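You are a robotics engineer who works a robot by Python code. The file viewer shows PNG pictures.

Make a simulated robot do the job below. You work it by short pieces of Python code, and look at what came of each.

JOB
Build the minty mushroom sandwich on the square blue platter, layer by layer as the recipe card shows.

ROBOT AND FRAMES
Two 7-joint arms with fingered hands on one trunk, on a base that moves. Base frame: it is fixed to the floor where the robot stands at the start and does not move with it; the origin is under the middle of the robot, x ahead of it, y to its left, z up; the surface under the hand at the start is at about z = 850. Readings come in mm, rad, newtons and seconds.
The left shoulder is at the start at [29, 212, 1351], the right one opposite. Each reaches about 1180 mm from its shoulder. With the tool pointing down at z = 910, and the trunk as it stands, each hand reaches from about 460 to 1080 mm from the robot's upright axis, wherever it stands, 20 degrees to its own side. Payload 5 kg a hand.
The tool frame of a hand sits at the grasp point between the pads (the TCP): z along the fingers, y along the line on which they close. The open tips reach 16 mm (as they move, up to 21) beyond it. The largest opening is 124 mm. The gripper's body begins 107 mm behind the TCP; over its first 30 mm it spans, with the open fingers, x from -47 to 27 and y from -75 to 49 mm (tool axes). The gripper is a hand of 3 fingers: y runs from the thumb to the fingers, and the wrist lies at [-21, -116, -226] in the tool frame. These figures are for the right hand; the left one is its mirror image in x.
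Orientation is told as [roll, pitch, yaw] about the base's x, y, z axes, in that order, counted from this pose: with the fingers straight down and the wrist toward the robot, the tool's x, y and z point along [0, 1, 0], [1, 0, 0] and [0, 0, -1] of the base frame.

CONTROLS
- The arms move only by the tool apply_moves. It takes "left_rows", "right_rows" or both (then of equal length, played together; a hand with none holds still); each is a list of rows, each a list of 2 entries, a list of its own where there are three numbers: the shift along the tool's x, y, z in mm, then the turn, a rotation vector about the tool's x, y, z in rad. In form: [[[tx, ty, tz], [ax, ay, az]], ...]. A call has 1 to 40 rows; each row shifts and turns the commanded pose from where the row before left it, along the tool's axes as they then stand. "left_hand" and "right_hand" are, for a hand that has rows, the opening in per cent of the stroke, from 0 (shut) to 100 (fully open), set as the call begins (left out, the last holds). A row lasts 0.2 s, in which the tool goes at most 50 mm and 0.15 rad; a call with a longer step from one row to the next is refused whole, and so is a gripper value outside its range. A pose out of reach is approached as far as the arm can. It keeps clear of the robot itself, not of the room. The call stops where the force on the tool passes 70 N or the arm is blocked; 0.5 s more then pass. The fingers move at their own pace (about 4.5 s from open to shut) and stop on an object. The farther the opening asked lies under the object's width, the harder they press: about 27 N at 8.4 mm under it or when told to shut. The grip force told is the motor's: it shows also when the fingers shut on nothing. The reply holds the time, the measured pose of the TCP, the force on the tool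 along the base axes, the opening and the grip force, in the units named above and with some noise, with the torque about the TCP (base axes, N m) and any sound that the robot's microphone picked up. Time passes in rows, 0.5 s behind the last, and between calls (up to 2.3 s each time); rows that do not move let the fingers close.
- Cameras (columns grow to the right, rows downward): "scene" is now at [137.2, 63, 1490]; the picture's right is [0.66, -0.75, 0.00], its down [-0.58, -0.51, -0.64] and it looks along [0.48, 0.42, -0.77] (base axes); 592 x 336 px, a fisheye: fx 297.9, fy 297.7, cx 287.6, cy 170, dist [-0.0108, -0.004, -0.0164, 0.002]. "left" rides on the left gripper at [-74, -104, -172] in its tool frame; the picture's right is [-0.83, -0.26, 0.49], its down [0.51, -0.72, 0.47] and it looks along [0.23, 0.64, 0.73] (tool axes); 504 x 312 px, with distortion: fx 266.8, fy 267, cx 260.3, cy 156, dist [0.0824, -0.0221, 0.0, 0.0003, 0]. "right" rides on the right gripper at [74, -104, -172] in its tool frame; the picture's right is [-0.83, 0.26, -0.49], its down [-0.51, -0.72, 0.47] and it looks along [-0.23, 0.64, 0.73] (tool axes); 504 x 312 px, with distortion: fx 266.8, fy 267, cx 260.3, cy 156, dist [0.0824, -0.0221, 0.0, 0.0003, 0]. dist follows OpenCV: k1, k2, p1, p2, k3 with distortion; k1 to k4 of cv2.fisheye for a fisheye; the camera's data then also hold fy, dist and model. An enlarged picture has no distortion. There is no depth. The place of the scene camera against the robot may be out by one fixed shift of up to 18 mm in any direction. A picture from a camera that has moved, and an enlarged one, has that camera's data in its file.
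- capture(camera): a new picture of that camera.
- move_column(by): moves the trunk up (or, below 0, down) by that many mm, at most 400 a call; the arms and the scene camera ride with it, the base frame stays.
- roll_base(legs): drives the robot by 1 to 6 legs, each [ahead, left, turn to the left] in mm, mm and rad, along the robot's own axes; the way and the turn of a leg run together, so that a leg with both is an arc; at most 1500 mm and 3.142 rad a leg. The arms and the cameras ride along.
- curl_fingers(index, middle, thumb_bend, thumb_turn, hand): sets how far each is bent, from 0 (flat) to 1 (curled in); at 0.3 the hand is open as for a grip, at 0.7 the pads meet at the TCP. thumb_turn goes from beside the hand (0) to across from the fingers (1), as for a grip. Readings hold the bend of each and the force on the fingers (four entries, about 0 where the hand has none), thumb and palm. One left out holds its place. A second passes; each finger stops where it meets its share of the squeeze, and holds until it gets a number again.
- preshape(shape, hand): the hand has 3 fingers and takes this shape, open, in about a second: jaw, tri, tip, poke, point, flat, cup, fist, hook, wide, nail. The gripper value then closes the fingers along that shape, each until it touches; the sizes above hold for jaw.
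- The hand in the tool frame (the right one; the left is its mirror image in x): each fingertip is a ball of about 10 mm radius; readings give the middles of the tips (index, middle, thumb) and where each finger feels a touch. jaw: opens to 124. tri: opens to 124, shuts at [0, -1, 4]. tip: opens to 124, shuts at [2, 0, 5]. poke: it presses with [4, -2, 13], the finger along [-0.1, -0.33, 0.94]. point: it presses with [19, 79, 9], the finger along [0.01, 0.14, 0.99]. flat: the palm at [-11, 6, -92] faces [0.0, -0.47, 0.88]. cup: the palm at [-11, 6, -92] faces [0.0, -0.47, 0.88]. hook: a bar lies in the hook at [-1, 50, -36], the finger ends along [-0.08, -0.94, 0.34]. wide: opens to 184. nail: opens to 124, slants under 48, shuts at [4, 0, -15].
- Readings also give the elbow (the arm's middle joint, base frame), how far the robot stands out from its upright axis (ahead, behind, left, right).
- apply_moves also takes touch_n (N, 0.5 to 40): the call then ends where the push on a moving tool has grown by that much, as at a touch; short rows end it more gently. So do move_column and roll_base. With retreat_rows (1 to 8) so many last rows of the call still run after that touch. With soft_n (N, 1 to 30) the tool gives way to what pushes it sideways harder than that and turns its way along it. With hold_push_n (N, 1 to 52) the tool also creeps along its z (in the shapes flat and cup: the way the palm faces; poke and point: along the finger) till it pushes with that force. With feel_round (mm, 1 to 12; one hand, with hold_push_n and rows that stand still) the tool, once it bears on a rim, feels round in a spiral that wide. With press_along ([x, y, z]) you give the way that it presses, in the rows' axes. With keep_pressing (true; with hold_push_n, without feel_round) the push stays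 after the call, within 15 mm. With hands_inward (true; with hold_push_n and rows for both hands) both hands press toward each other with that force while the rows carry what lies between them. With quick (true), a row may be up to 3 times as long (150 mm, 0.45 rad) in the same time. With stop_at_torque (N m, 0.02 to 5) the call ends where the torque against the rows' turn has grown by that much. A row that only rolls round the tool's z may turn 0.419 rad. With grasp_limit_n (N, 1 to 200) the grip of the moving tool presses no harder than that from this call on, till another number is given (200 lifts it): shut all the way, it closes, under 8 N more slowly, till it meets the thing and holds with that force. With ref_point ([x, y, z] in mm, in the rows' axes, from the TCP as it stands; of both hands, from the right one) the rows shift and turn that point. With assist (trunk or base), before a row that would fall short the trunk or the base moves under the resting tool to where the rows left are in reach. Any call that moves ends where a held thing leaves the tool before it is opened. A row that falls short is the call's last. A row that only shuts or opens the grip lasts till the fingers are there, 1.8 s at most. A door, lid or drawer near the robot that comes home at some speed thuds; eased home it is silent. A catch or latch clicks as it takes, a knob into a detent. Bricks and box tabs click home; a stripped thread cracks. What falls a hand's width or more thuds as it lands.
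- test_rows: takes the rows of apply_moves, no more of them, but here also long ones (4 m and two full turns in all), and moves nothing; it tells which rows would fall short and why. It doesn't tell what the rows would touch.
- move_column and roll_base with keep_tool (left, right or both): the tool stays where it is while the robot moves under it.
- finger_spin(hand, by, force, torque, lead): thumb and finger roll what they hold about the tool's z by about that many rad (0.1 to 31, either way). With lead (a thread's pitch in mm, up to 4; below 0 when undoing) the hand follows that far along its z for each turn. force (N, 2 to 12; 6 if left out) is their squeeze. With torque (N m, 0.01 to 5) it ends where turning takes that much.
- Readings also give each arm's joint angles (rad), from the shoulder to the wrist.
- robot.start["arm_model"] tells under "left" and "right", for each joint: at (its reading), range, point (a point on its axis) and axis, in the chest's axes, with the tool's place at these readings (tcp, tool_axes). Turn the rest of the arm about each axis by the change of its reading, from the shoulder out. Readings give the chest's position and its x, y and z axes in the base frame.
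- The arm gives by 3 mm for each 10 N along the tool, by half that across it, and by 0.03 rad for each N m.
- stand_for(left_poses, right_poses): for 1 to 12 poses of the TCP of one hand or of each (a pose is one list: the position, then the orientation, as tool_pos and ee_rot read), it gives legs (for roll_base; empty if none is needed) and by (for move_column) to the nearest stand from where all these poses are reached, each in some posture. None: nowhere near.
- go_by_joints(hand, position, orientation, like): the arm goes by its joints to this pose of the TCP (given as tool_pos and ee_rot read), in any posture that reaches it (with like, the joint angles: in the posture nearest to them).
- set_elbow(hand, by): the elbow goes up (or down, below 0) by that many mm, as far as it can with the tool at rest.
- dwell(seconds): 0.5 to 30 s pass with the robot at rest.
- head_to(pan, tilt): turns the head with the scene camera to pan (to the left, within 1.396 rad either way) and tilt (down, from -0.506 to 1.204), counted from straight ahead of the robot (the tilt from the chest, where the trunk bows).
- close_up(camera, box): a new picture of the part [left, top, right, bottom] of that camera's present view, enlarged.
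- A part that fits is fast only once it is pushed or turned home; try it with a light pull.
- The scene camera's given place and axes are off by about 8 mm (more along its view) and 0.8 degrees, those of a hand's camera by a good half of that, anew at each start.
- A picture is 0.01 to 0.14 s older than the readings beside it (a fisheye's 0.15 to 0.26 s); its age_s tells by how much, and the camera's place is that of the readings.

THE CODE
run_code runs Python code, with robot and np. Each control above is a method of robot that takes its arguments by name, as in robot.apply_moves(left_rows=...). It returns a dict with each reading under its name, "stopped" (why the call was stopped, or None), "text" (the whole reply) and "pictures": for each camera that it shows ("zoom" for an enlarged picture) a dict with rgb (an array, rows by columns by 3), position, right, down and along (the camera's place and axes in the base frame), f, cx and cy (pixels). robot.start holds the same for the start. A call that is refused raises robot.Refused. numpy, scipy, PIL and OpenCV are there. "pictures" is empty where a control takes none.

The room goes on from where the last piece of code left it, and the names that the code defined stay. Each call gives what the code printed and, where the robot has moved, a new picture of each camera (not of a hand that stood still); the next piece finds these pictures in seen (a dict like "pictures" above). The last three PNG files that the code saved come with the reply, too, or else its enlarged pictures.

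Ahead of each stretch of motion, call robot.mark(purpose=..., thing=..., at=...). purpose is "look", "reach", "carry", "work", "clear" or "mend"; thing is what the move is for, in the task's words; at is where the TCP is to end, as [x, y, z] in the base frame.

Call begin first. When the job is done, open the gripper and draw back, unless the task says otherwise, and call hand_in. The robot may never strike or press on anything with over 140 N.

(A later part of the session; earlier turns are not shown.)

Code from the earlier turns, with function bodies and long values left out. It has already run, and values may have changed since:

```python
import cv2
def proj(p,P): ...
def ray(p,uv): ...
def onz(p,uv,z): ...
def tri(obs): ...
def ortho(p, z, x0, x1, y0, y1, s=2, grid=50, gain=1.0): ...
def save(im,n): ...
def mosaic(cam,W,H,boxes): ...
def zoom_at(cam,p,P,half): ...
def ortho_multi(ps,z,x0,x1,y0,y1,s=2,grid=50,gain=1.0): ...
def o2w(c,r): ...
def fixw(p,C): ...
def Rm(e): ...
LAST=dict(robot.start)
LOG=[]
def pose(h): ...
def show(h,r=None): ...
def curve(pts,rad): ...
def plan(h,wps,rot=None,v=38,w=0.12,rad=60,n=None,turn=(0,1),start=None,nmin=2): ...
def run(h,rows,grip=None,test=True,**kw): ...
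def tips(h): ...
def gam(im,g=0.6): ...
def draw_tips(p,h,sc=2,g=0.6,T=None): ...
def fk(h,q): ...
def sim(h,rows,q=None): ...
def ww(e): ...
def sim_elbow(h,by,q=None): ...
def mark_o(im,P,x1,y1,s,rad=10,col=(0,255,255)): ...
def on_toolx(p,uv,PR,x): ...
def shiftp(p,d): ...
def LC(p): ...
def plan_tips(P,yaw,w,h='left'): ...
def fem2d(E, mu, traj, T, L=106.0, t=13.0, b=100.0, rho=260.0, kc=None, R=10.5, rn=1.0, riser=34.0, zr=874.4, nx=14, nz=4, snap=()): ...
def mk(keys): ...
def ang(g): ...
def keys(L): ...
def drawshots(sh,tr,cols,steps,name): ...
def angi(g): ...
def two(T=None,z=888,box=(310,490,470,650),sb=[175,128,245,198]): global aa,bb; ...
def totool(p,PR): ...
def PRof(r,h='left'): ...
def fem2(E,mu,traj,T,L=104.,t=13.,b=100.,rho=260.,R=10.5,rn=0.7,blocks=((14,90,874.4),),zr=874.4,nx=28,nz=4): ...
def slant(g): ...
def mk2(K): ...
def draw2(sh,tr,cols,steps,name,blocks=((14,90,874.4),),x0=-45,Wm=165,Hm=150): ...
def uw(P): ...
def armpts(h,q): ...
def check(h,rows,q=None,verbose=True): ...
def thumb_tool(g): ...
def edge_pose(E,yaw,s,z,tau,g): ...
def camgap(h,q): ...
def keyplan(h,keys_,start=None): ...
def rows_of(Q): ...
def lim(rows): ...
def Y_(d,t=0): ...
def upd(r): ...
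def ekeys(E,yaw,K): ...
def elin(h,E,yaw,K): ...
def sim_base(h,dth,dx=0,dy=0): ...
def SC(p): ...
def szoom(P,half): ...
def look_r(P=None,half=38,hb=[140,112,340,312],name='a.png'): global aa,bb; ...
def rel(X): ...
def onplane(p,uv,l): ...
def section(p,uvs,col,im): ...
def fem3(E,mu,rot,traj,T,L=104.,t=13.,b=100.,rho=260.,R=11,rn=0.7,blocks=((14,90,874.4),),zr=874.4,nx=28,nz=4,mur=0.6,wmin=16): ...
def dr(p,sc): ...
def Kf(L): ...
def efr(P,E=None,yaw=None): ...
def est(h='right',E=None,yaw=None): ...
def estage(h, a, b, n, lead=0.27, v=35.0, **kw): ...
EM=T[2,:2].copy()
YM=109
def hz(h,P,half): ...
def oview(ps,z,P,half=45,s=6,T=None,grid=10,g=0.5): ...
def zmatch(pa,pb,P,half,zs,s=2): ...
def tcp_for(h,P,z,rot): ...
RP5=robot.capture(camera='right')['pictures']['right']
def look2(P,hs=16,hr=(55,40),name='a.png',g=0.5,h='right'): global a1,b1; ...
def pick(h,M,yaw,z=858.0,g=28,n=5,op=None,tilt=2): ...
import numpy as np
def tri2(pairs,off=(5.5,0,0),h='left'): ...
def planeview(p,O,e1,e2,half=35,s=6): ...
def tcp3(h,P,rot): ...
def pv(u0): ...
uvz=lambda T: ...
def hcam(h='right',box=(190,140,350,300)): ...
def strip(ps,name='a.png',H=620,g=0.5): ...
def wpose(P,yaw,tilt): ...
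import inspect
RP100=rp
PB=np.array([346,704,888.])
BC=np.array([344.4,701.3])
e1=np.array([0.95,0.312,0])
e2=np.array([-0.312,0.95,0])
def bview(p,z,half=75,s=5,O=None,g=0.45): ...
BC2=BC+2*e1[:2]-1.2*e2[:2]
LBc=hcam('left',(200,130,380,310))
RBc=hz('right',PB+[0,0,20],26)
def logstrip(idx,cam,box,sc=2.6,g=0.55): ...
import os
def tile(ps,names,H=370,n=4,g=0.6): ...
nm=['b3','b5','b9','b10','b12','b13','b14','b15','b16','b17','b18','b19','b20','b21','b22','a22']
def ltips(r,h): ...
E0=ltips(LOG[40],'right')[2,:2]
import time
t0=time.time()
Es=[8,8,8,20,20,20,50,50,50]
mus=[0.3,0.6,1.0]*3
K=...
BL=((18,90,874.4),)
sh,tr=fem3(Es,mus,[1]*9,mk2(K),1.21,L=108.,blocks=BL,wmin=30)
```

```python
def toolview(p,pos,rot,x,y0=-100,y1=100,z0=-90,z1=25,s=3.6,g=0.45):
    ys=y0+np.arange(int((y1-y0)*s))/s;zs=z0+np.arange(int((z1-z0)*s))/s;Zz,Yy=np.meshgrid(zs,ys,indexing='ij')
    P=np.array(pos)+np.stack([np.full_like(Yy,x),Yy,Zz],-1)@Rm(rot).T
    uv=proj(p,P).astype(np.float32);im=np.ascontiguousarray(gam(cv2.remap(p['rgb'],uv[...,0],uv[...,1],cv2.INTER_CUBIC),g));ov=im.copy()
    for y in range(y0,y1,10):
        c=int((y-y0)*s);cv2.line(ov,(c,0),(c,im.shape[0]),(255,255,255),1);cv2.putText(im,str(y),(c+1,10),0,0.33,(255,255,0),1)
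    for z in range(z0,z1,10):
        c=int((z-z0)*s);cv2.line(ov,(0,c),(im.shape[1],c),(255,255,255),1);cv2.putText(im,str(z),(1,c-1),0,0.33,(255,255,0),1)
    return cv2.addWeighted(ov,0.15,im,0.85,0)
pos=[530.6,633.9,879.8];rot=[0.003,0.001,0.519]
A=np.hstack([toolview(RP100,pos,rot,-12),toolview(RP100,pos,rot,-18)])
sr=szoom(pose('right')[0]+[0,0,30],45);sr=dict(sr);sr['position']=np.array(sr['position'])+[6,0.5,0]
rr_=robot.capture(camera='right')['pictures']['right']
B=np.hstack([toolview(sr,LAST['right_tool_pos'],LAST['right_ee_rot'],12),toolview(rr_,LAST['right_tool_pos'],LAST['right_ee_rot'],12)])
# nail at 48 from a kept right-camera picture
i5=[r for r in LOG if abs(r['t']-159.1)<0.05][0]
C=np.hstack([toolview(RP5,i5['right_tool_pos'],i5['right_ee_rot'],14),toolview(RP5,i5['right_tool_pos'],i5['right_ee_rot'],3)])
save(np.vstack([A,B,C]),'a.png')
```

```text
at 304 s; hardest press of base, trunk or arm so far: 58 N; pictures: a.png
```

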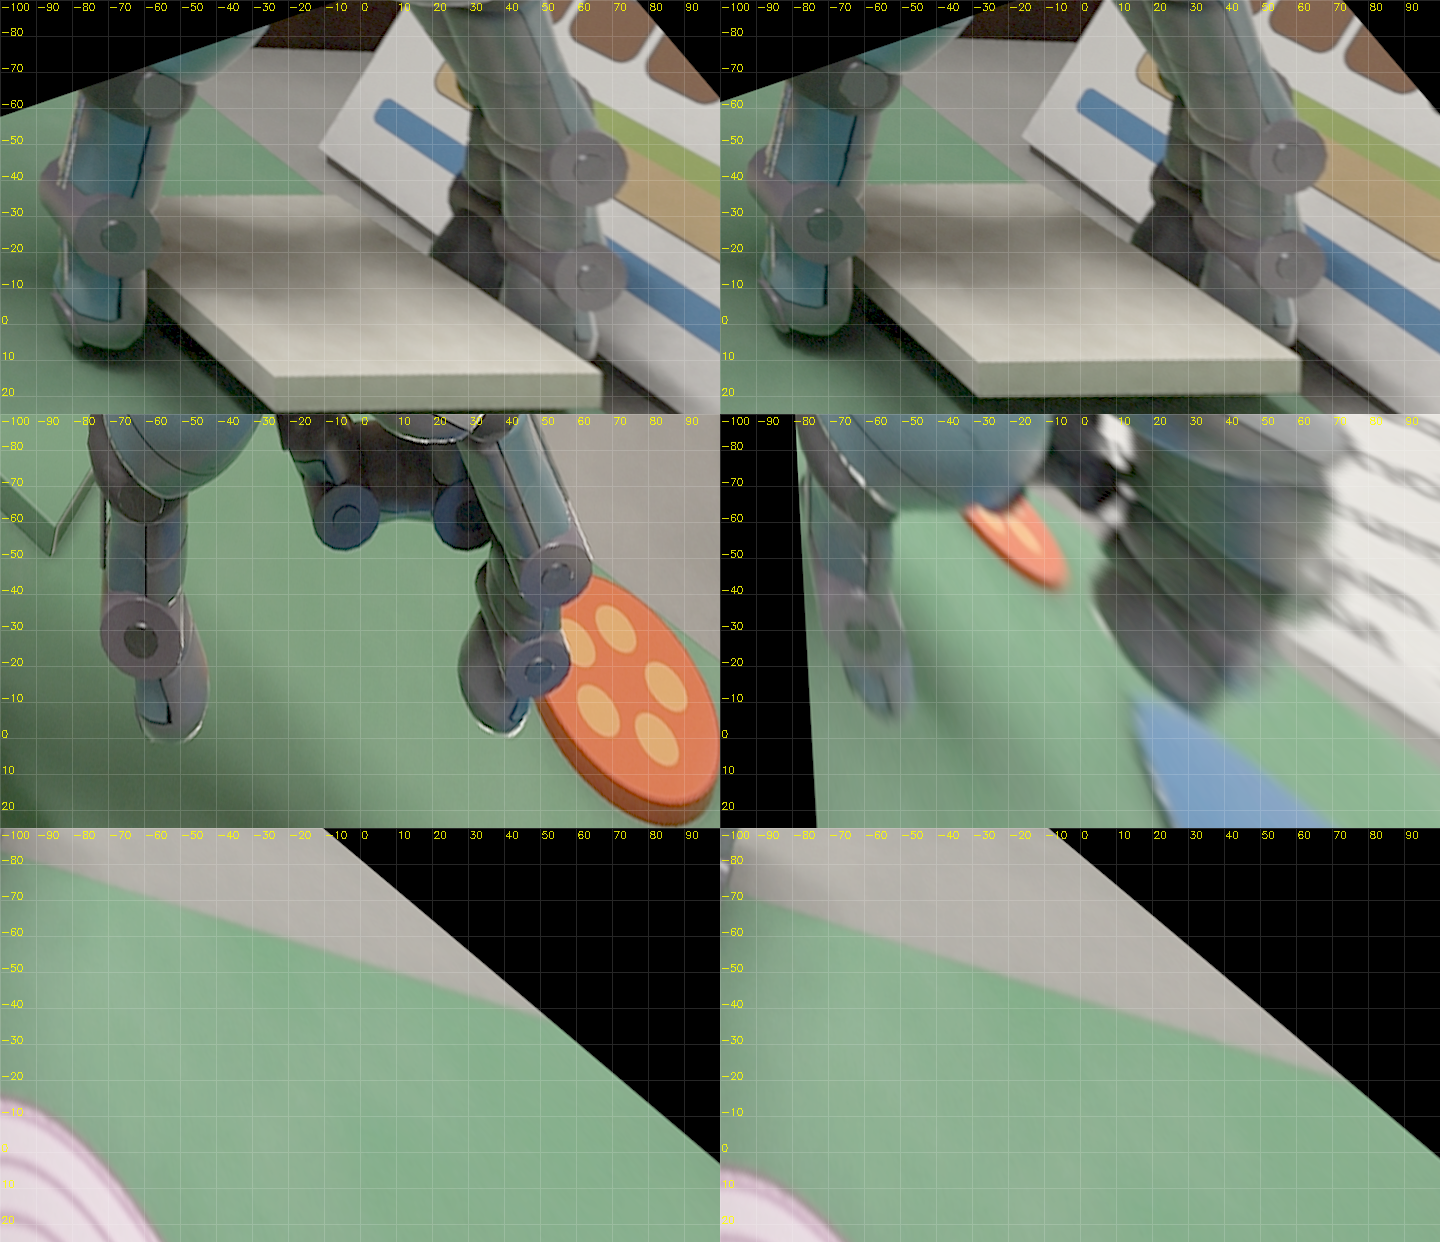

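```python
import scipy.sparse as sps
def mesh3(nx=18,ny=18,nz=3,Lx=111.,Ly=108.,t=13.5):
    g=np.stack(np.meshgrid(np.linspace(-1,1,nx+1),np.linspace(-1,1,ny+1),np.linspace(0,1,nz+1),indexing='ij'),-1).reshape(-1,3)
    X=g*[Lx/2,Ly/2,t];c=1-0.09*(np.abs(g[:,0]*g[:,1]))**4;X[:,:2]*=c[:,None];X[:,2]+=874.4
    I=lambda i,j,k:(i*(ny+1)+j)*(nz+1)+k;T=[]
    for i in range(nx):
        for j in range(ny):
            for k in range(nz):
                v=lambda a,b,c:I(i+(a^(i&1)),j+(b^(j&1)),k+(c^(k&1)))
                T+=[[v(0,0,0),v(1,1,0),v(1,0,1),v(0,1,1)],[v(1,0,0),v(0,0,0),v(1,1,0),v(1,0,1)],[v(0,1,0),v(0,0,0),v(1,1,0),v(0,1,1)],[v(0,0,1),v(0,0,0),v(1,0,1),v(0,1,1)],[v(1,1,1),v(1,1,0),v(1,0,1),v(0,1,1)]]
    T=np.array(T);Dm=np.stack([X[T[:,k]]-X[T[:,0]] for k in(1,2,3)],-1);V=np.abs(np.linalg.det(Dm))/6;Di=np.linalg.inv(Dm);ne=len(T);Gs=[]
    for k in range(3):
        w=np.c_[-Di[:,:,k].sum(1),Di[:,:,k]];Gs.append(sps.csr_matrix((w.ravel(),(np.repeat(np.arange(ne),4),T.ravel())),shape=(ne,len(X))))
    G=sps.vstack(Gs).tocsr();G.data[np.abs(G.data)<1e-9]=0;G.eliminate_zeros();vol=np.zeros(len(X));np.add.at(vol,T.ravel(),np.repeat(V/4,4))
    return dict(X=X,G=G.astype(np.float32),GT=G.T.tocsr().astype(np.float32),V=V.astype(np.float32),vol=np.full(len(X),V.sum()/len(X)),shape=(nx+1,ny+1,nz+1),ne=ne)
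M3=mesh3()
def hand_pts(g,shape='jaw'):
    # tool frame (left hand) polylines: ball, joint, joint
    f=np.clip((68-g)/20,0,1) if shape=='nail' else 0
    a=np.radians(np.interp(g,[0,35,62,70,100,124],[30,30,28,25,10,-8])*(1-f)+66*f);b=np.array([0,-(g/2+10.4),4-19.5*f]);j=b+31*np.array([0,-np.sin(a),-np.cos(a)])
    P=[[b,j,np.array([0,np.interp(g,[0,70,100],[-35,-52,-55])-8*f,-64])]]
    a=np.radians(np.interp(g,[0,30,70,100,124],[14,14,10,-10,-22])*(1-f)+56*f)
    for x in ([-8,16] if shape=='jaw' else [0]):
        b=np.array([x,g/2+9.6,4.7-19.5*f]);j=b+22*np.array([0,np.sin(a),-np.cos(a)]);P.append([b,j,np.array([x,np.interp(g,[0,70,100,124],[35,54,57.5,60])+8*f,-46-6*f])])
    return np.array(P)
def hand_world(s,z,tau,g,shape='jaw',xo=0):
    # model frame: x across, y along the closing line (bread centre 0, near edge -54); (s,z) is the thumb ball, s from the edge
    P=hand_pts(g,shape);P=P-P[0,0];t=np.radians(tau);y=P[...,1]*np.cos(t)+P[...,2]*np.sin(t);zz=P[...,1]*np.sin(t)-P[...,2]*np.cos(t)
    return np.stack([P[...,0]+xo,y+s-54,zz+z],-1)
RIS=[(-36,36,-36,36,874.4)]
def sim3(K,E=12,mu=0.8,shape='jaw',xo=0,x0=None,boxes=RIS,mur=0.6,rho=240.,R=10.8,rot=1,M=None,slip=0.):
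    M=M or M3;K=np.array(K,float);dt=2e-4*min(1,np.sqrt(14/E));x=(M['X'] if x0 is None else x0).copy();v=0*x;m=M['vol'][:,None]*rho*1e-12;ne=M['ne'];V=M['V']
    sh=np.float32(E*1e-3/2.5);la=np.float32(2.0*sh);kc=0.35*E/14 if E>14 else 0.35;out=[];nf=3 if shape=='jaw' else 2;ts=np.zeros((nf,len(x),3));tg=np.zeros((len(x),3));t=0
    out.append((x.copy(),hand_world(*K[0,1:],shape,xo),0))
    for a,b in zip(K[:-1],K[1:]):
        nb=max(1,int((b[0]-a[0])/0.02));ns=int((b[0]-a[0])/nb/dt)
        for ib in range(nb):
            H0=hand_world(*(a[1:]+(b[1:]-a[1:])*ib/nb),shape,xo);H1=hand_world(*(a[1:]+(b[1:]-a[1:])*(ib+1)/nb),shape,xo);HV=(H1-H0)/(ns*dt)
            near=[np.where(np.minimum(np.linalg.norm(x-H0[f,0],axis=1)-4,np.minimum(np.linalg.norm(x-H0[f,1],axis=1),np.linalg.norm(x-H0[f,2],axis=1))-6)<26)[0] for f in range(nf)];Ft=0
            for s in range(ns):
                F=(M['G']@(x-[0,0,880]).astype(np.float32)).T.reshape(3,3,ne);C=np.empty_like(F)
                for i in range(3):
                    for j in range(3): C[i,j]=F[(i+1)%3,(j+1)%3]*F[(i+2)%3,(j+2)%3]-F[(i+1)%3,(j+2)%3]*F[(i+2)%3,(j+1)%3]
                J=(F[0]*C[0]).sum(0);Pk=(sh*V)*F+((la*(J-1)-sh-3*sh*np.maximum(0.35-J,0))*V)*C
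                f_=-(M['GT']@Pk.reshape(3,-1).T).astype(float);f_[:,2]-=m[:,0]*9810
                H=H0+HV*(s*dt)
                for f in range(nf):
                    ii=near[f]
                    if not len(ii):continue
                    xs=x[ii];D=H[f,1:]-H[f,:2];l=np.clip(((xs[:,None]-H[f,:2])*D).sum(-1)/(D*D).sum(-1),0,1);e=xs[:,None]-H[f,:2]-l[...,None]*D;d=np.sqrt((e*e).sum(-1));k=d.argmin(1);r=np.arange(len(ii));e=e[r,k];d=d[r,k];l=l[r,k];n=e/d[:,None]
                    fn=kc*np.maximum(R-d,0);DV=HV[f,1:]-HV[f,:2];om=((D[:,1]*DV[:,2]-D[:,2]*DV[:,1])/(D*D).sum(-1))[k]*rot
                    u=v[ii]-HV[f,:2][k]-l[:,None]*DV[k];u[:,1]+=om*e[:,2];u[:,2]-=om*e[:,1]
                    T=ts[f,ii]*(1-slip*dt)-kc*u*dt;T-=(T*n).sum(1)[:,None]*n;T*=np.minimum(1,mu*fn/(np.sqrt((T*T).sum(1))+1e-12))[:,None];ts[f,ii]=T;ff=fn[:,None]*n+T;f_[ii]+=ff
                    if f==0:Ft=Ft+ff.sum(0)/ns
                pen=861.5-x[:,2];n=np.zeros_like(x);n[:,2]=1
                for bx in boxes:
                    dd=np.stack([x[:,0]-bx[0],bx[1]-x[:,0],x[:,1]-bx[2],bx[3]-x[:,1],bx[4]-x[:,2]]);dm=dd.min(0);ii=np.where(dm>np.maximum(pen,0))[0]
                    if len(ii):pen[ii]=dm[ii];n[ii]=NB[dd[:,ii].argmin(0)]
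                ii=np.where(pen>0)[0];T=tg[ii]-kc*v[ii]*dt;tg[:]=0
                if len(ii):
                    nn=n[ii];fn=kc*pen[ii];T-=(T*nn).sum(1)[:,None]*nn;T*=np.minimum(1,mur*fn/(np.sqrt((T*T).sum(1))+1e-12))[:,None];tg[ii]=T;f_[ii]+=fn[:,None]*nn+T
                v=(v+f_/m*dt)*(1-25*dt);x=x+v*dt
        out.append((x.copy(),H1,Ft))
    return out
NB=np.array([[-1,0,0],[1,0,0],[0,-1,0],[0,1,0],[0,0,1.]])
def draw3(outs,name,boxes=RIS,y0=-90,Wm=175,Hm=95,S=1.3,z0=858,side=False):
    W=int(Wm*S);H=int(Hm*S);n=max(len(o) for o in outs)+(1 if side else 0);im=np.full((H*len(outs),W*n,3),255,np.uint8)
    for r,o in enumerate(outs):
        for k,(x,Hd,F) in enumerate(o+([o[-1]] if side else [])):
            ax=0 if k==len(o) else 1
            f=lambda p:(int(k*W+(p[ax]-(y0 if ax else -Wm/2))*S),int(r*H+H-(p[2]-z0)*S));g=x.reshape(*M3['shape'],3)
            if ax==0:g=g.transpose(1,0,2,3)
            for b in boxes:cv2.rectangle(im,f([b[0],b[2],b[4]]),f([b[1],b[3],861.5]),(80,160,80),-1)
            for i,c in((0,(200,200,200)),(-1,(170,200,230)),(g.shape[0]//2,(200,90,0))):
                s=g[i];cv2.polylines(im,[np.array([f(p) for p in np.r_[s[:,0],s[-1],s[::-1,-1],s[0,::-1]]])],True,c,2 if i>0 else 1)
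            for q in Hd[:(2 if ax else 3)]:
                cv2.circle(im,f(q[0]),int(10*S),(0,0,200),1);cv2.polylines(im,[np.array([f(p) for p in q[:2]])],False,(0,0,200),1)
            cv2.putText(im,'%.2f'%np.linalg.norm(F),(k*W+2,r*H+12),0,0.4,(0,0,0),1)
    save(im,name)
t0=time.time()
K=[(0,-13,875,0,114),(0.25,-3,875,0,94),(0.3,-3,875,0,94),(0.55,-3.5,891,0,95),(0.62,-3.5,891,0,95),(0.8,-3.5,899,0,95),(1.0,-3.5,907,0,95)]
O=[sim3(K,E,mu,xo=-2) for E,mu in [(8,0.8),(16,0.8)]]
draw3([o[2:] for o in O],'a.png',side=True);print(time.time()-t0)
```

```text
9.638545274734497
at 304 s; hardest press of base, trunk or arm so far: 58 N; pictures: a.png
```

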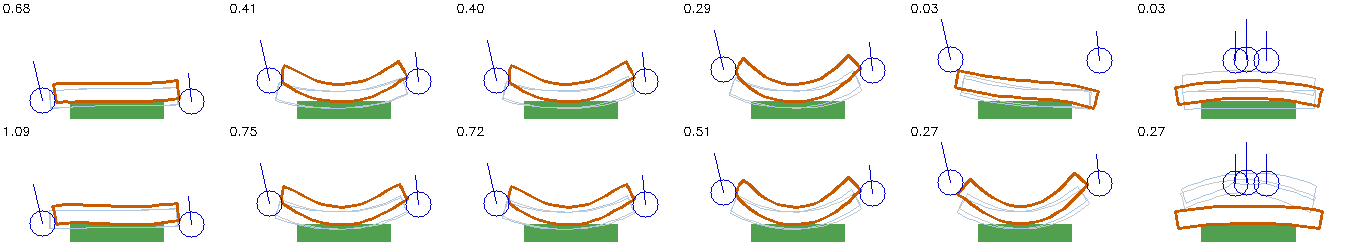

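```python
def m2w(x,C=None):
    C=BC2 if C is None else C
    return np.c_[C[0]-x[:,0]*e1[0]+x[:,1]*e2[0],C[1]-x[:,0]*e1[1]+x[:,1]*e2[1],x[:,2]]
def over(p,x,sc=2.0,g=0.4,C=None):
    im=np.ascontiguousarray(cv2.resize(gam(p['rgb'],g),None,fx=sc,fy=sc,interpolation=cv2.INTER_CUBIC));w=m2w(x,C).reshape(*M3['shape'],3)
    for k,c in((0,(0,255,255)),(-1,(255,255,0))):
        s=w[:,:,k];cv2.polylines(im,[(proj(p,np.r_[s[:,0],s[-1],s[::-1,-1],s[0,::-1]])*sc).astype(np.int32)],True,c,1)
    return im
save(np.vstack([np.hstack([over(LC(LBc),o[4][0])[:,150:850],over(RBc,o[4][0])[:,200:]]) for o in O]),'b.png')
t0=time.time()
Kn=[(0,-13,872.5,0,114),(0.25,-3,872.5,0,94),(0.5,2,887,0,84),(0.7,10,887,0,68),(1.0,20,888,0,48),(1.3,20,915,0,48),(1.6,20,915,0,48)]
Kj=[(0,-13,872.5,0,114),(0.25,-3,872.5,0,94),(0.5,2,887,0,84),(0.7,10,887,0,68),(1.0,12,895,0,64),(1.3,12,925,0,64),(1.6,12,925,0,64)]
O2=[sim3(Kn,E,mu,shape='nail',xo=-2) for E,mu in [(8,0.8),(16,0.5),(16,1.0)]]+[sim3(Kj,E,mu,xo=-2) for E,mu in [(8,0.8),(16,0.5),(16,1.0)]]
draw3([o[1:] for o in O2],'a.png',side=True,S=1.2);print(time.time()-t0)
```

```text
47.60307860374451
at 304 s; hardest press of base, trunk or arm so far: 58 N; pictures: b.png, a.png
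```

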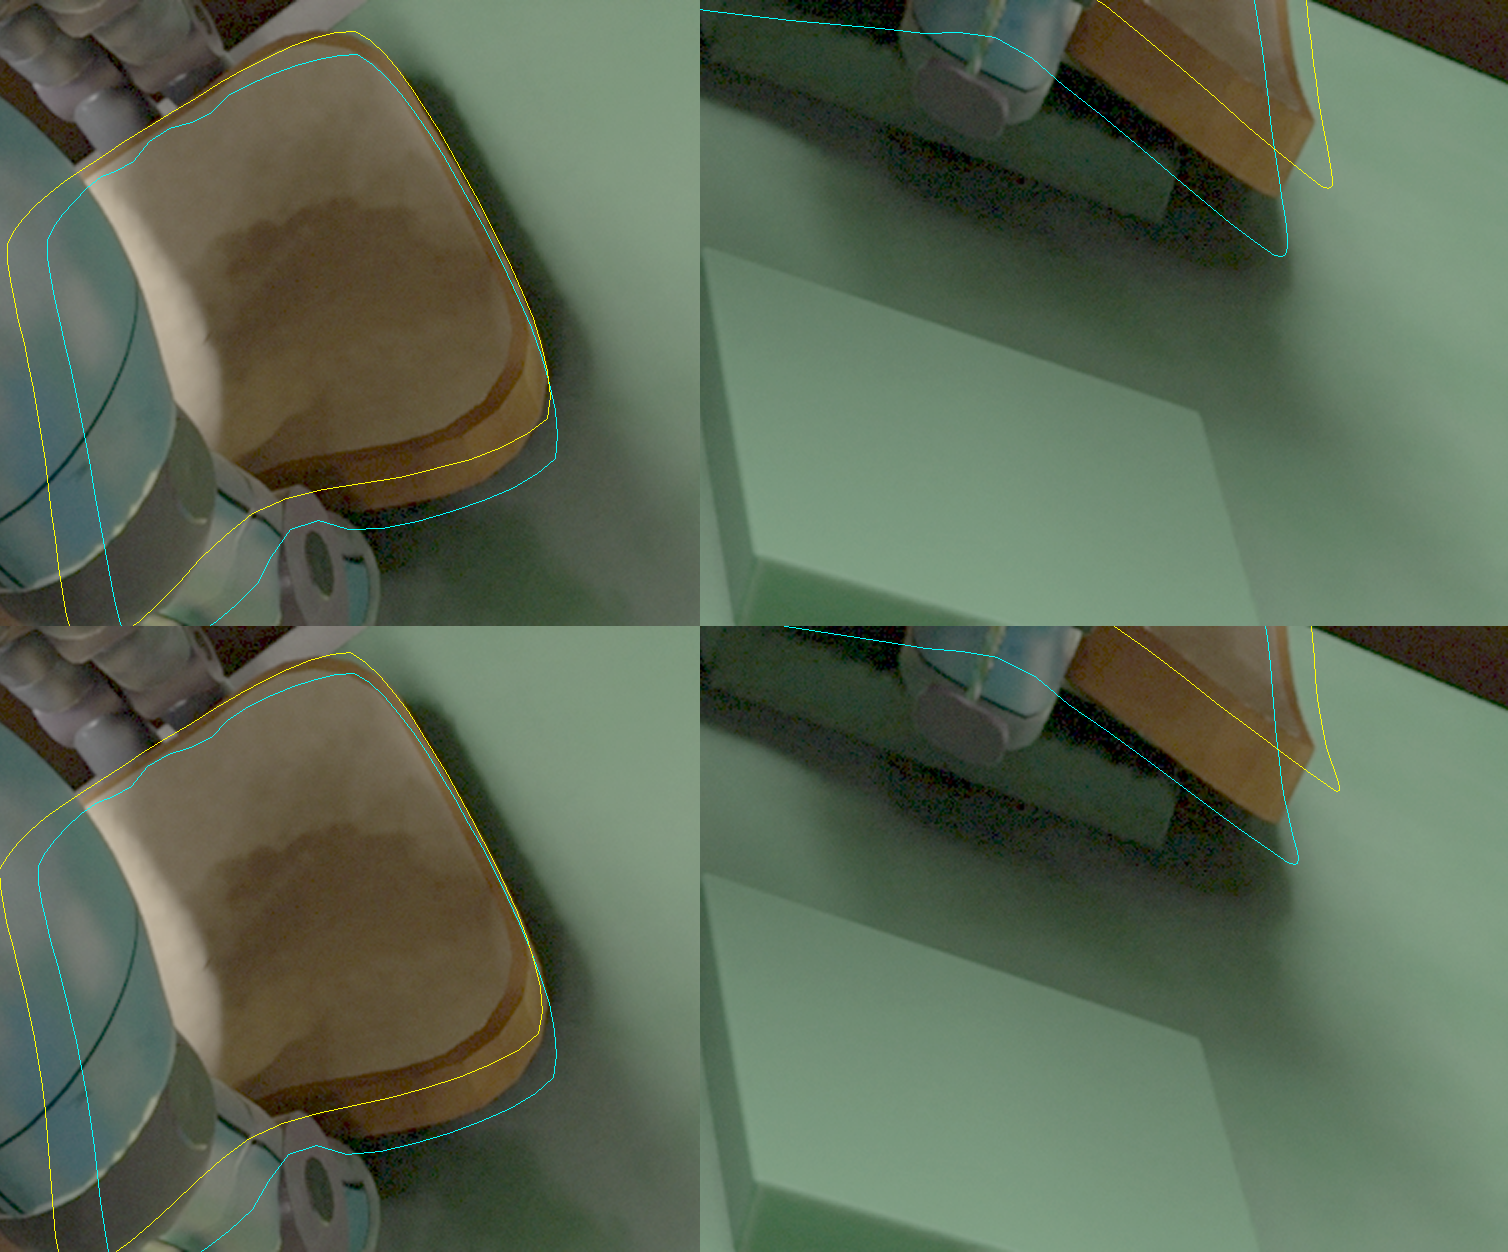

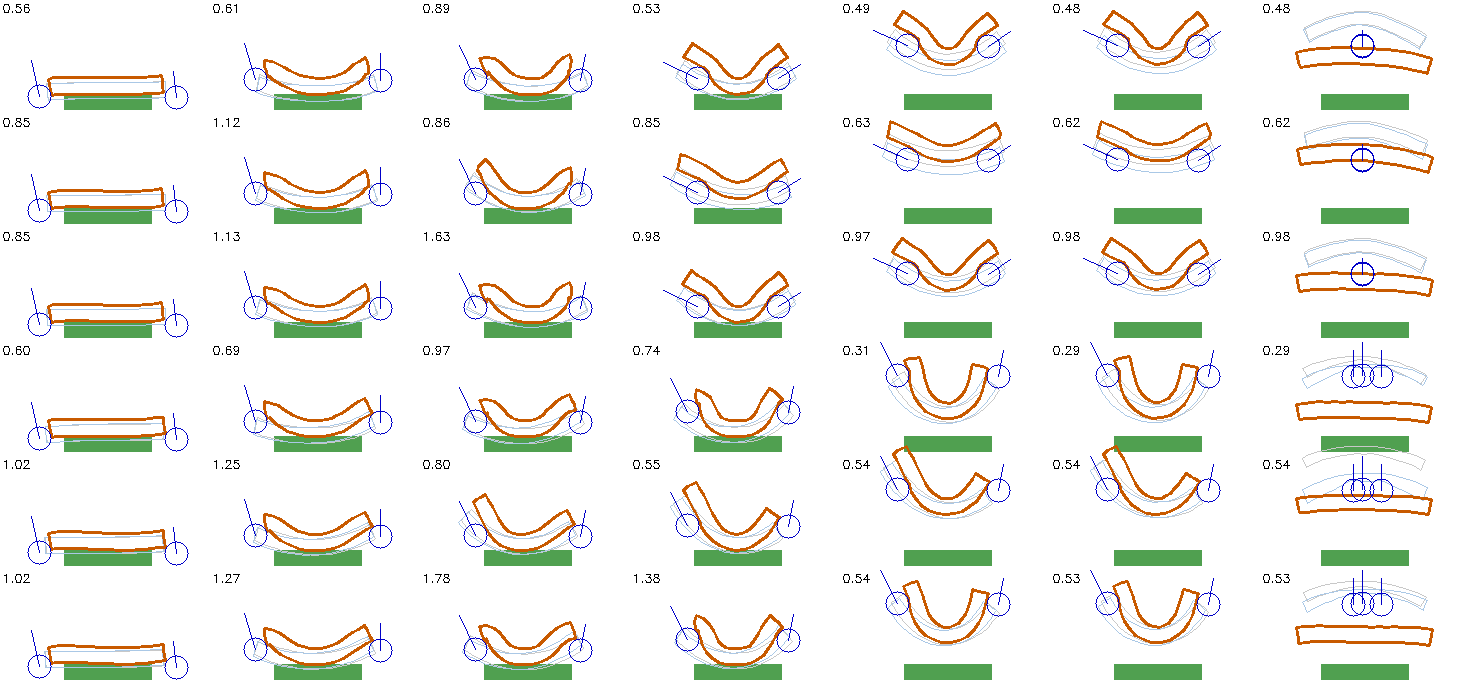

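```python
t0=time.time()
def sg(g): return 54-(g/2+10.2)
def KN(z1=887,z2=888,z0=872.5,g1=94,gf=48,dy=0):
    return [(0,sg(110)+dy,z0,0,110),(0.2,sg(g1)+dy,z0,0,g1),(0.42,sg(82)+dy,z1-3,0,82),(0.6,sg(68)+dy,z1,0,68),(0.88,sg(gf)+dy,z2,0,gf),(1.15,sg(gf)+dy,922,0,gf),(1.35,sg(gf)+dy,922,0,gf)]
V=[(KN(887,906),dict(E=12,mu=0.8)),(KN(887,906),dict(E=8,mu=0.4)),(KN(887,892),dict(E=8,mu=0.3)),(KN(887,892),dict(E=12,mu=0.6,rot=0,slip=30)),(KN(887,892,z0=875),dict(E=12,mu=0.5,R=12.5)),(KN(887,892),dict(E=25,mu=0.5)),(KN(887,892,dy=3),dict(E=12,mu=0.5,xo=-5))]
O3=[sim3(K,shape='nail',**{'xo':-2,**kw}) for K,kw in V]
draw3([o[1:] for o in O3],'a.png',side=True,S=1.2,Hm=105);print(time.time()-t0)
```

```text
45.918720960617065
at 304 s; hardest press of base, trunk or arm so far: 58 N; pictures: a.png
```

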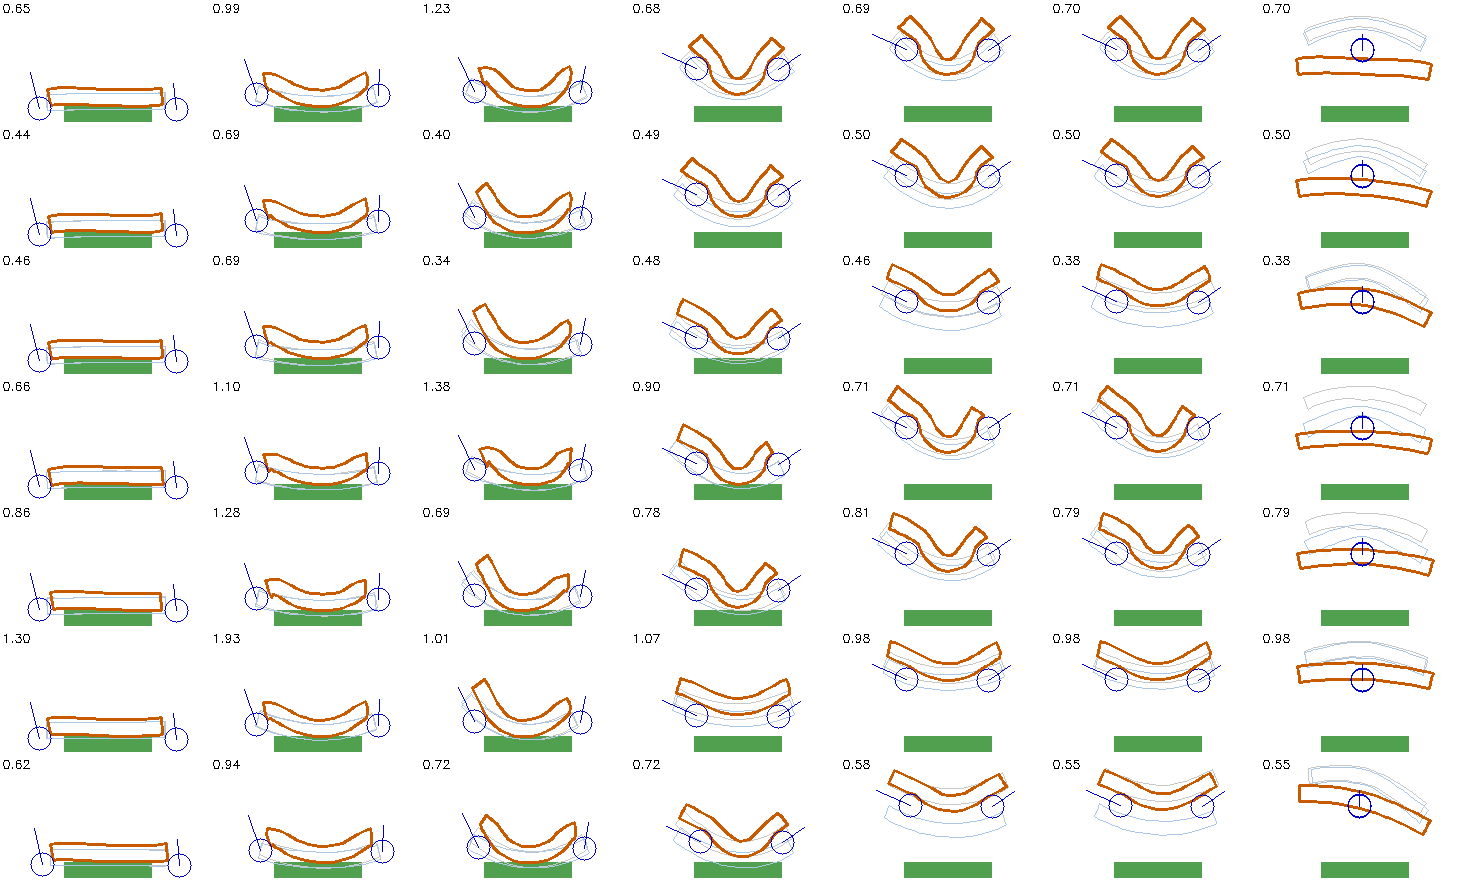

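```python
src=inspect.getsource(sim3)
src=src.replace("def sim3(","def sim4(").replace("slip=0.):","slip=0.,ey=0.25,rate=0.3):")
src=src.replace("out.append((x.copy(),hand_world(*K[0,1:],shape,xo),0))","out.append((x.copy(),hand_world(*K[0,1:],shape,xo),0));Fi=np.tile(np.eye(3),(ne,1,1));G=M['G'];GT=M['GT']")
src=src.replace("            for s in range(ns):","""            Fe=(G@(x-[0,0,880]).astype(np.float32)).T.reshape(3,3,ne).transpose(2,0,1).astype(float);w_,Q=np.linalg.eigh(Fe.transpose(0,2,1)@Fe);le=0.5*np.log(np.maximum(w_,0.02));ex=le-np.clip(le,-ey,ey)
            if np.abs(ex).max()>0.005:
                Fi=Fi@(Q*np.exp(-rate*ex)[:,None,:])@Q.transpose(0,2,1);G=(sps.bmat([[sps.diags(Fi[:,k,j]) for k in range(3)] for j in range(3)]).tocsr().astype(np.float32)@M['G']).tocsr();G.data[np.abs(G.data)<1e-6]=0;G.eliminate_zeros();GT=G.T.tocsr()
            for s in range(ns):""").replace("F=(M['G']@","F=(G@").replace("M['GT']@Pk","GT@Pk")
exec(src)
t0=time.time()
def KN2(z1=887,z2=892,z0=873,g1=94,gf=48,dy=0,hold=1.2):
    return KN(z1,z2,z0,g1,gf,dy)[:-1]+[(1.15+hold,sg(gf)+dy,922,0,gf)]
Kcal=[(0,-13,875,0,114),(0.25,-3,875,0,94),(0.55,-3.5,891,0,95),(0.8,-3.5,899,0,95),(1.0,-3.5,903,0,95),(1.1,-6.5,903,0,101),(1.5,-6.5,903,0,101)]
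O4=[sim4(Kcal,E=16,mu=0.6,ey=0.2,xo=-2,slip=5)]
O4+=[sim4(KN2(gf=gf,z2=z2),shape='nail',E=16,mu=0.6,ey=0.2,xo=-2,slip=15) for gf,z2 in [(48,890),(48,902),(54,890),(54,898),(60,892)]]
draw3([o[1:] for o in O4],'a.png',side=True,S=1.2,Hm=105);print(time.time()-t0)
```

```text
<string>:17: RuntimeWarning: overflow encountered in multiply
<string>:16: RuntimeWarning: overflow encountered in multiply
<string>:16: RuntimeWarning: invalid value encountered in subtract
numpy/_core/_methods.py:51: RuntimeWarning: invalid value encountered in reduce
  return umr_sum(a, axis, dtype, out, keepdims, initial, where)
<string>:17: RuntimeWarning: invalid value encountered in multiply
<string>:23: RuntimeWarning: invalid value encountered in multiply
<string>:34: RuntimeWarning: invalid value encountered in multiply
Traceback (most recent call last):
  File "code178", line 14, in <module>
    O4+=[sim4(KN2(gf=gf,z2=z2),shape='nail',E=16,mu=0.6,ey=0.2,xo=-2,slip=15) for gf,z2 in [(48,890),(48,902),(54,890),(54,898),(60,892)]]
         ~~~~^^^^^^^^^^^^^^^^^^^^^^^^^^^^^^^^^^^^^^^^^^^^^^^^^^^^^^^^^^^^^^^^
numpy.linalg.LinAlgError: Eigenvalues did not converge
at 304 s; hardest press of base, trunk or arm so far: 58 N; pictures: none, as the robot has not moved
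```

```python
src2=src.replace("            if np.abs(ex).max()>0.005:","            ex*=((Fi*Fi).sum((1,2))<4.6)[:,None];ex=np.clip(ex,-0.4,0.4)\n            if np.abs(ex).max()>0.005:").replace("dt=2e-4*","dt=1.6e-4*")
exec(src2)
t0=time.time()
O4=O4[:1]
for gf,z2 in [(48,890),(48,902),(55,890),(60,892)]:
    try:O4.append(sim4(KN2(gf=gf,z2=z2,hold=0.8),shape='nail',E=16,mu=0.6,ey=0.2,xo=-2,slip=15))
    except Exception as e: print(gf,z2,e)
draw3([o[1:] for o in O4],'a.png',side=True,S=1.2,Hm=105);print(time.time()-t0)
```

```text
52.74103045463562
at 304 s; hardest press of base, trunk or arm so far: 58 N; pictures: a.png
```

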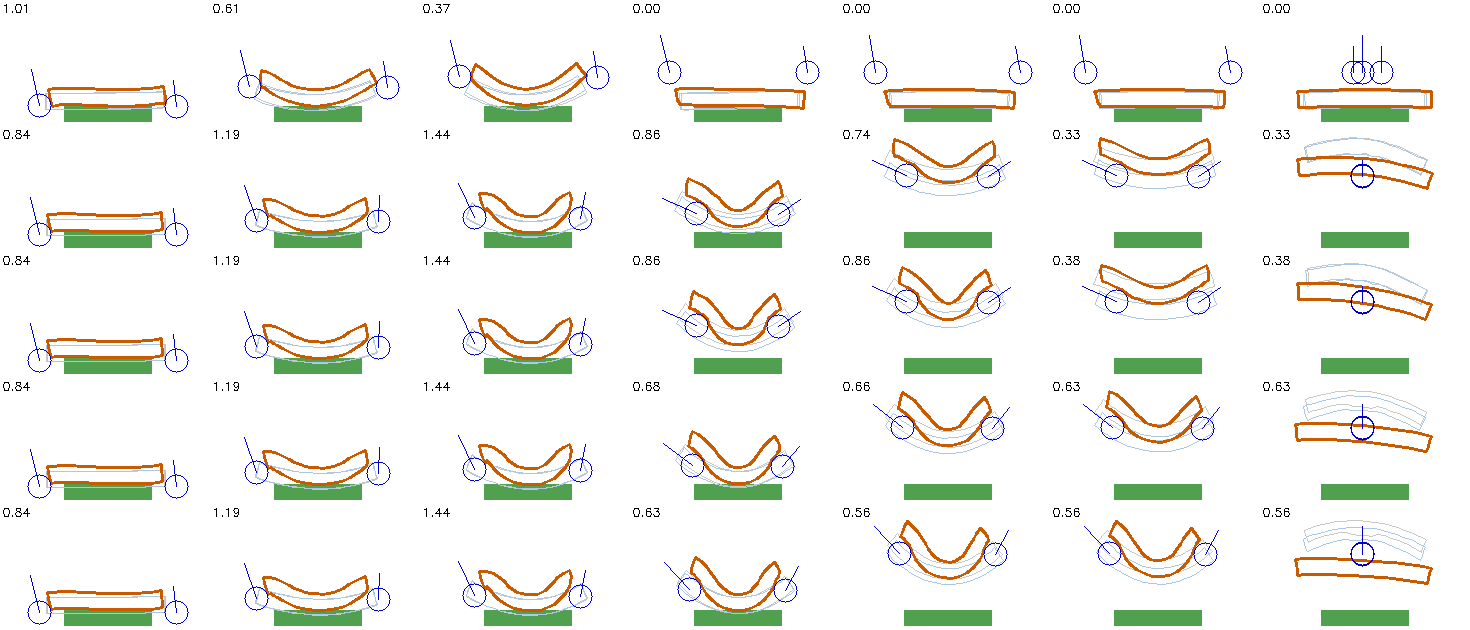

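```python
BC3=BC+4.3*e1[:2]-2.0*e2[:2]
robot.mark(purpose='mend',thing='plain bread',at=[float(BC3[0]),float(BC3[1]),878.])
upd(robot.preshape(shape='nail',hand='left'));show('left')
LBe=hcam('left',(200,130,380,310))
save(np.hstack([bview(LC(LBe),888),cv2.resize(draw_tips(LC(LBe),'left',sc=2,g=0.4),(1208,750))[:,230:980]]),'a.png')
```

```text
t 304.9 stopped None {'tool_pos': [349.0, 703.2, 907.5], 'ee_rot': [0.003, 0.001, 1.884], 'force': [0.1, 0.7, 0.9], 'ft_torque': [0.0, -0.03, 0.02], 'gripper_width': 118.8, 'grasp_force': 0.1, 'shape': 'nail', 'bend': [0.3, 0.9, 0.33, 0.97], 'finger forces': [0.0, 0.0, 0.1, 0.1, 0.0, 0.1], 'fingertips': [[0.3, 70.2, 2.9], [12.6, -3.9, -50.9], [0.2, -71.6, 2.2]], 'joint angles': [0.485, 0.316, 0.157, 1.864, -0.384, -1.946, 1.094], 'elbow': [24.5, 405.3, 924.5]} []
  elbow w 363
at 305 s; hardest press of base, trunk or arm so far: 58 N; pictures: scene, left, a.png
```

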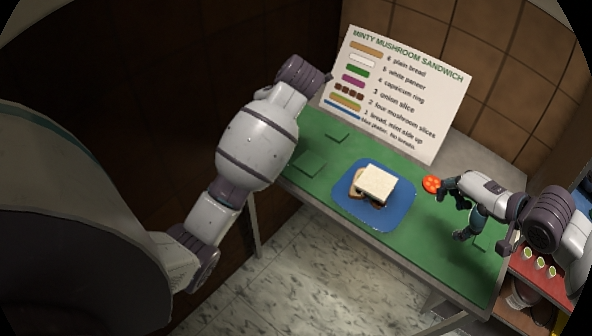

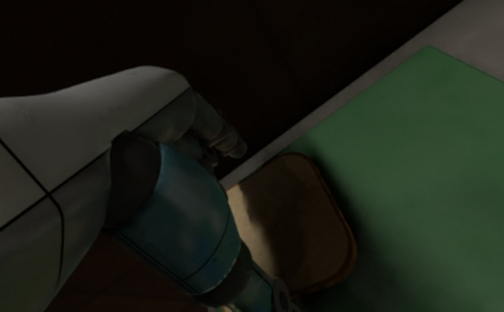

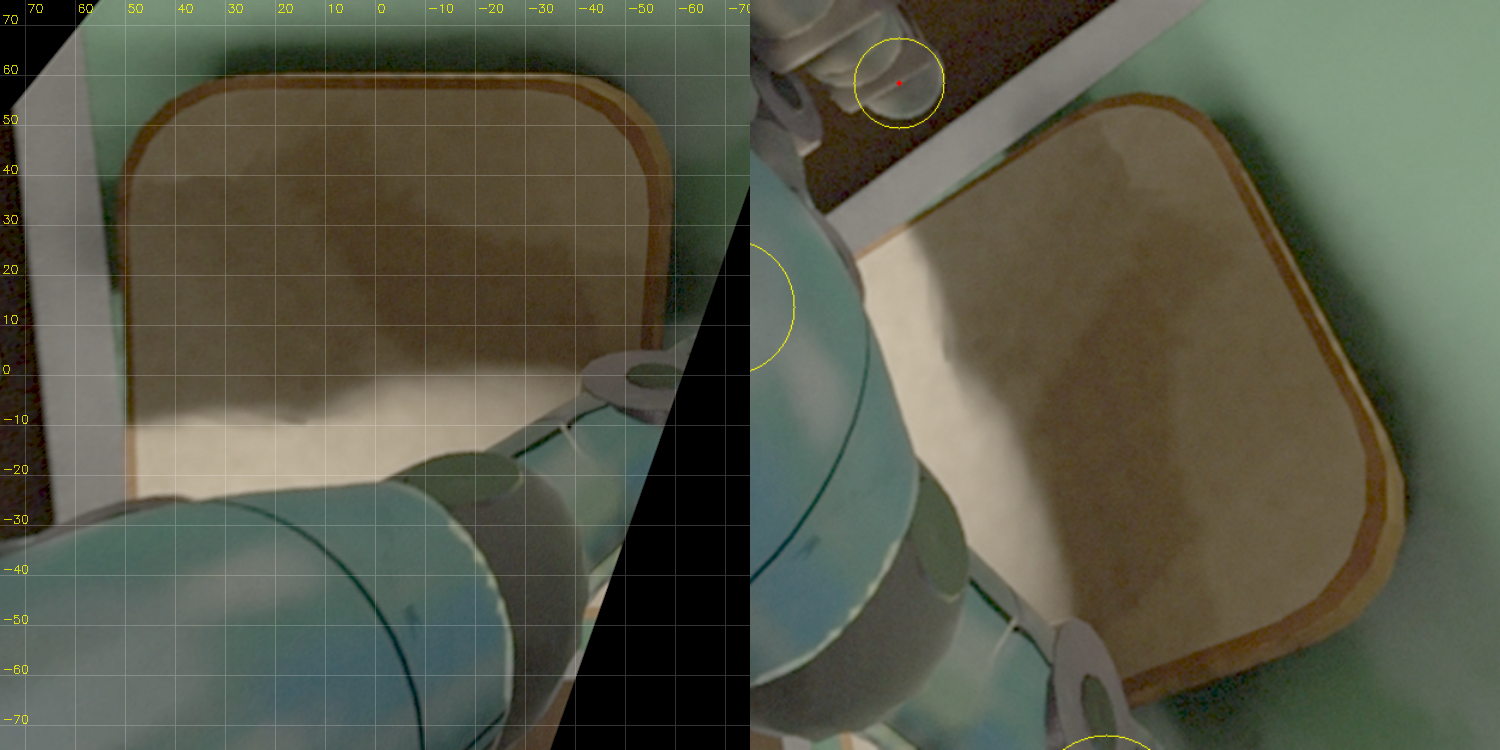

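```python
rotN=Y_(108,-0.8)
def bp_(a,b,z): return np.r_[BC+a*e1[:2]+b*e2[:2],z]
def bfr(P): P=np.atleast_2d(P);return np.c_[(P[:,:2]-BC)@e1[:2],(P[:,:2]-BC)@e2[:2],P[:,2]].round(1)
rows=keyplan('left',[(2,bp_(3.5,-1.3,888),rotN),(4,bp_(3.5,-1.3,877.3),rotN)])
run('left',rows,grip=116/1.24,grasp_limit_n=10)
print(bfr(tips('left')),bfr(pose('left')[0]))
```

```text
t 306.2 stopped None {'tool_pos': [347.5, 700.5, 879.0], 'ee_rot': [0.002, 0.012, 1.883], 'force': [-0.1, 0.2, 0.1], 'ft_torque': [0.03, -0.01, -0.04], 'gripper_width': 115.0, 'grasp_force': 0.1, 'shape': 'nail', 'bend': [0.32, 0.93, 0.32, 0.97], 'finger forces': [0.1, 0.0, 0.0, 0.0, 0.0, 0.0], 'fingertips': [[0.2, 67.8, 4.5], [13.1, -4.4, -55.5], [-0.1, -68.8, 3.3]], 'joint angles': [0.456, 0.295, 0.168, 1.836, -0.379, -1.894, 1.115], 'elbow': [10.4, 393.3, 914.7]} []
  elbow w 358
[[  2.8  66.  873.7]
 [-10.3  -5.4 934.6]
 [  2.4 -70.6 876.5]] [[  2.7  -1.7 879. ]]
at 306 s; hardest press of base, trunk or arm so far: 58 N; pictures: scene, left
```

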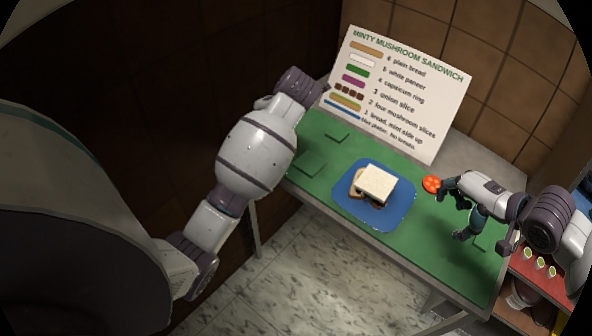

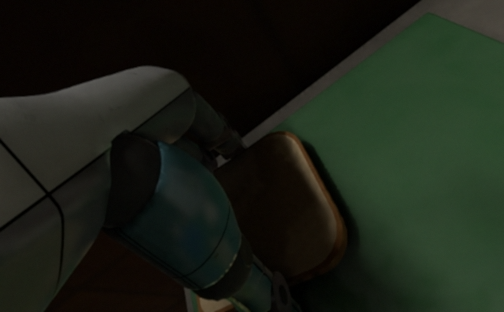

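```python
run('left',[[[-1.5,0,1.2],[0,0,0]],[[0,0,0.1],[0,0,0]]],grip=97/1.24,test=False)
print(bfr(tips('left')))
LBf=hcam('left',(200,130,380,310));RBf=hz('right',PB+[0,0,20],26)
run('left',[[[0,0,-6],[0,0,0]],[[0,0,-4],[0,0,0]]],grip=84/1.24,test=False)
print(bfr(tips('left')))
LBg=hcam('left',(200,130,380,310));RBg=hz('right',PB+[0,0,20],26)
save(tile([LBf,RBf,LBg,RBg],['f','f','g','g'],H=600,n=2,g=0.38),'a.png')
```

```text
t 307.0 stopped None {'tool_pos': [348.6, 700.7, 876.9], 'ee_rot': [0.004, 0.007, 1.883], 'force': [0.2, -0.3, 0.7], 'ft_torque': [0.04, -0.01, 0.01], 'gripper_width': 102.2, 'grasp_force': 0.0, 'shape': 'nail', 'bend': [0.36, 0.93, 0.39, 0.98], 'finger forces': [0.4, 0.1, 0.0, 0.1, 0.0, 0.0], 'fingertips': [[0.5, 58.8, 5.6], [13.1, -4.4, -55.5], [-0.2, -60.3, 3.7]], 'touch': [[0.0, 59.9, 14.3], None, None], 'joint angles': [0.459, 0.295, 0.164, 1.831, -0.382, -1.89, 1.117], 'elbow': [13.7, 392.2, 915.9]} []
  elbow w 356
[[  3.6  56.9 870.9]
 [ -9.1  -5.8 932.5]
 [  3.7 -62.2 873.6]]
t 308.0 stopped None {'tool_pos': [348.4, 700.4, 887.4], 'ee_rot': [0.003, 0.012, 1.883], 'force': [-0.4, -0.4, -0.4], 'ft_torque': [0.0, 0.03, 0.03], 'gripper_width': 76.6, 'grasp_force': 5.1, 'shape': 'nail', 'bend': [0.47, 0.98, 0.5, 1.0], 'finger forces': [0.1, 0.0, 0.1, 0.0, 0.1, 0.1], 'fingertips': [[-0.3, 43.8, 6.1], [12.2, -4.9, -65.9], [-0.1, -40.5, 4.4]], 'joint angles': [0.466, 0.297, 0.168, 1.843, -0.38, -1.909, 1.107], 'elbow': [19.3, 394.7, 914.5]} []
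  elbow w 356
[[  4.   41.6 880.8]
 [ -8.5  -6.1 953.4]
 [  3.4 -42.6 883.5]]
at 308 s; hardest press of base, trunk or arm so far: 58 N; pictures: scene, left, a.png
```

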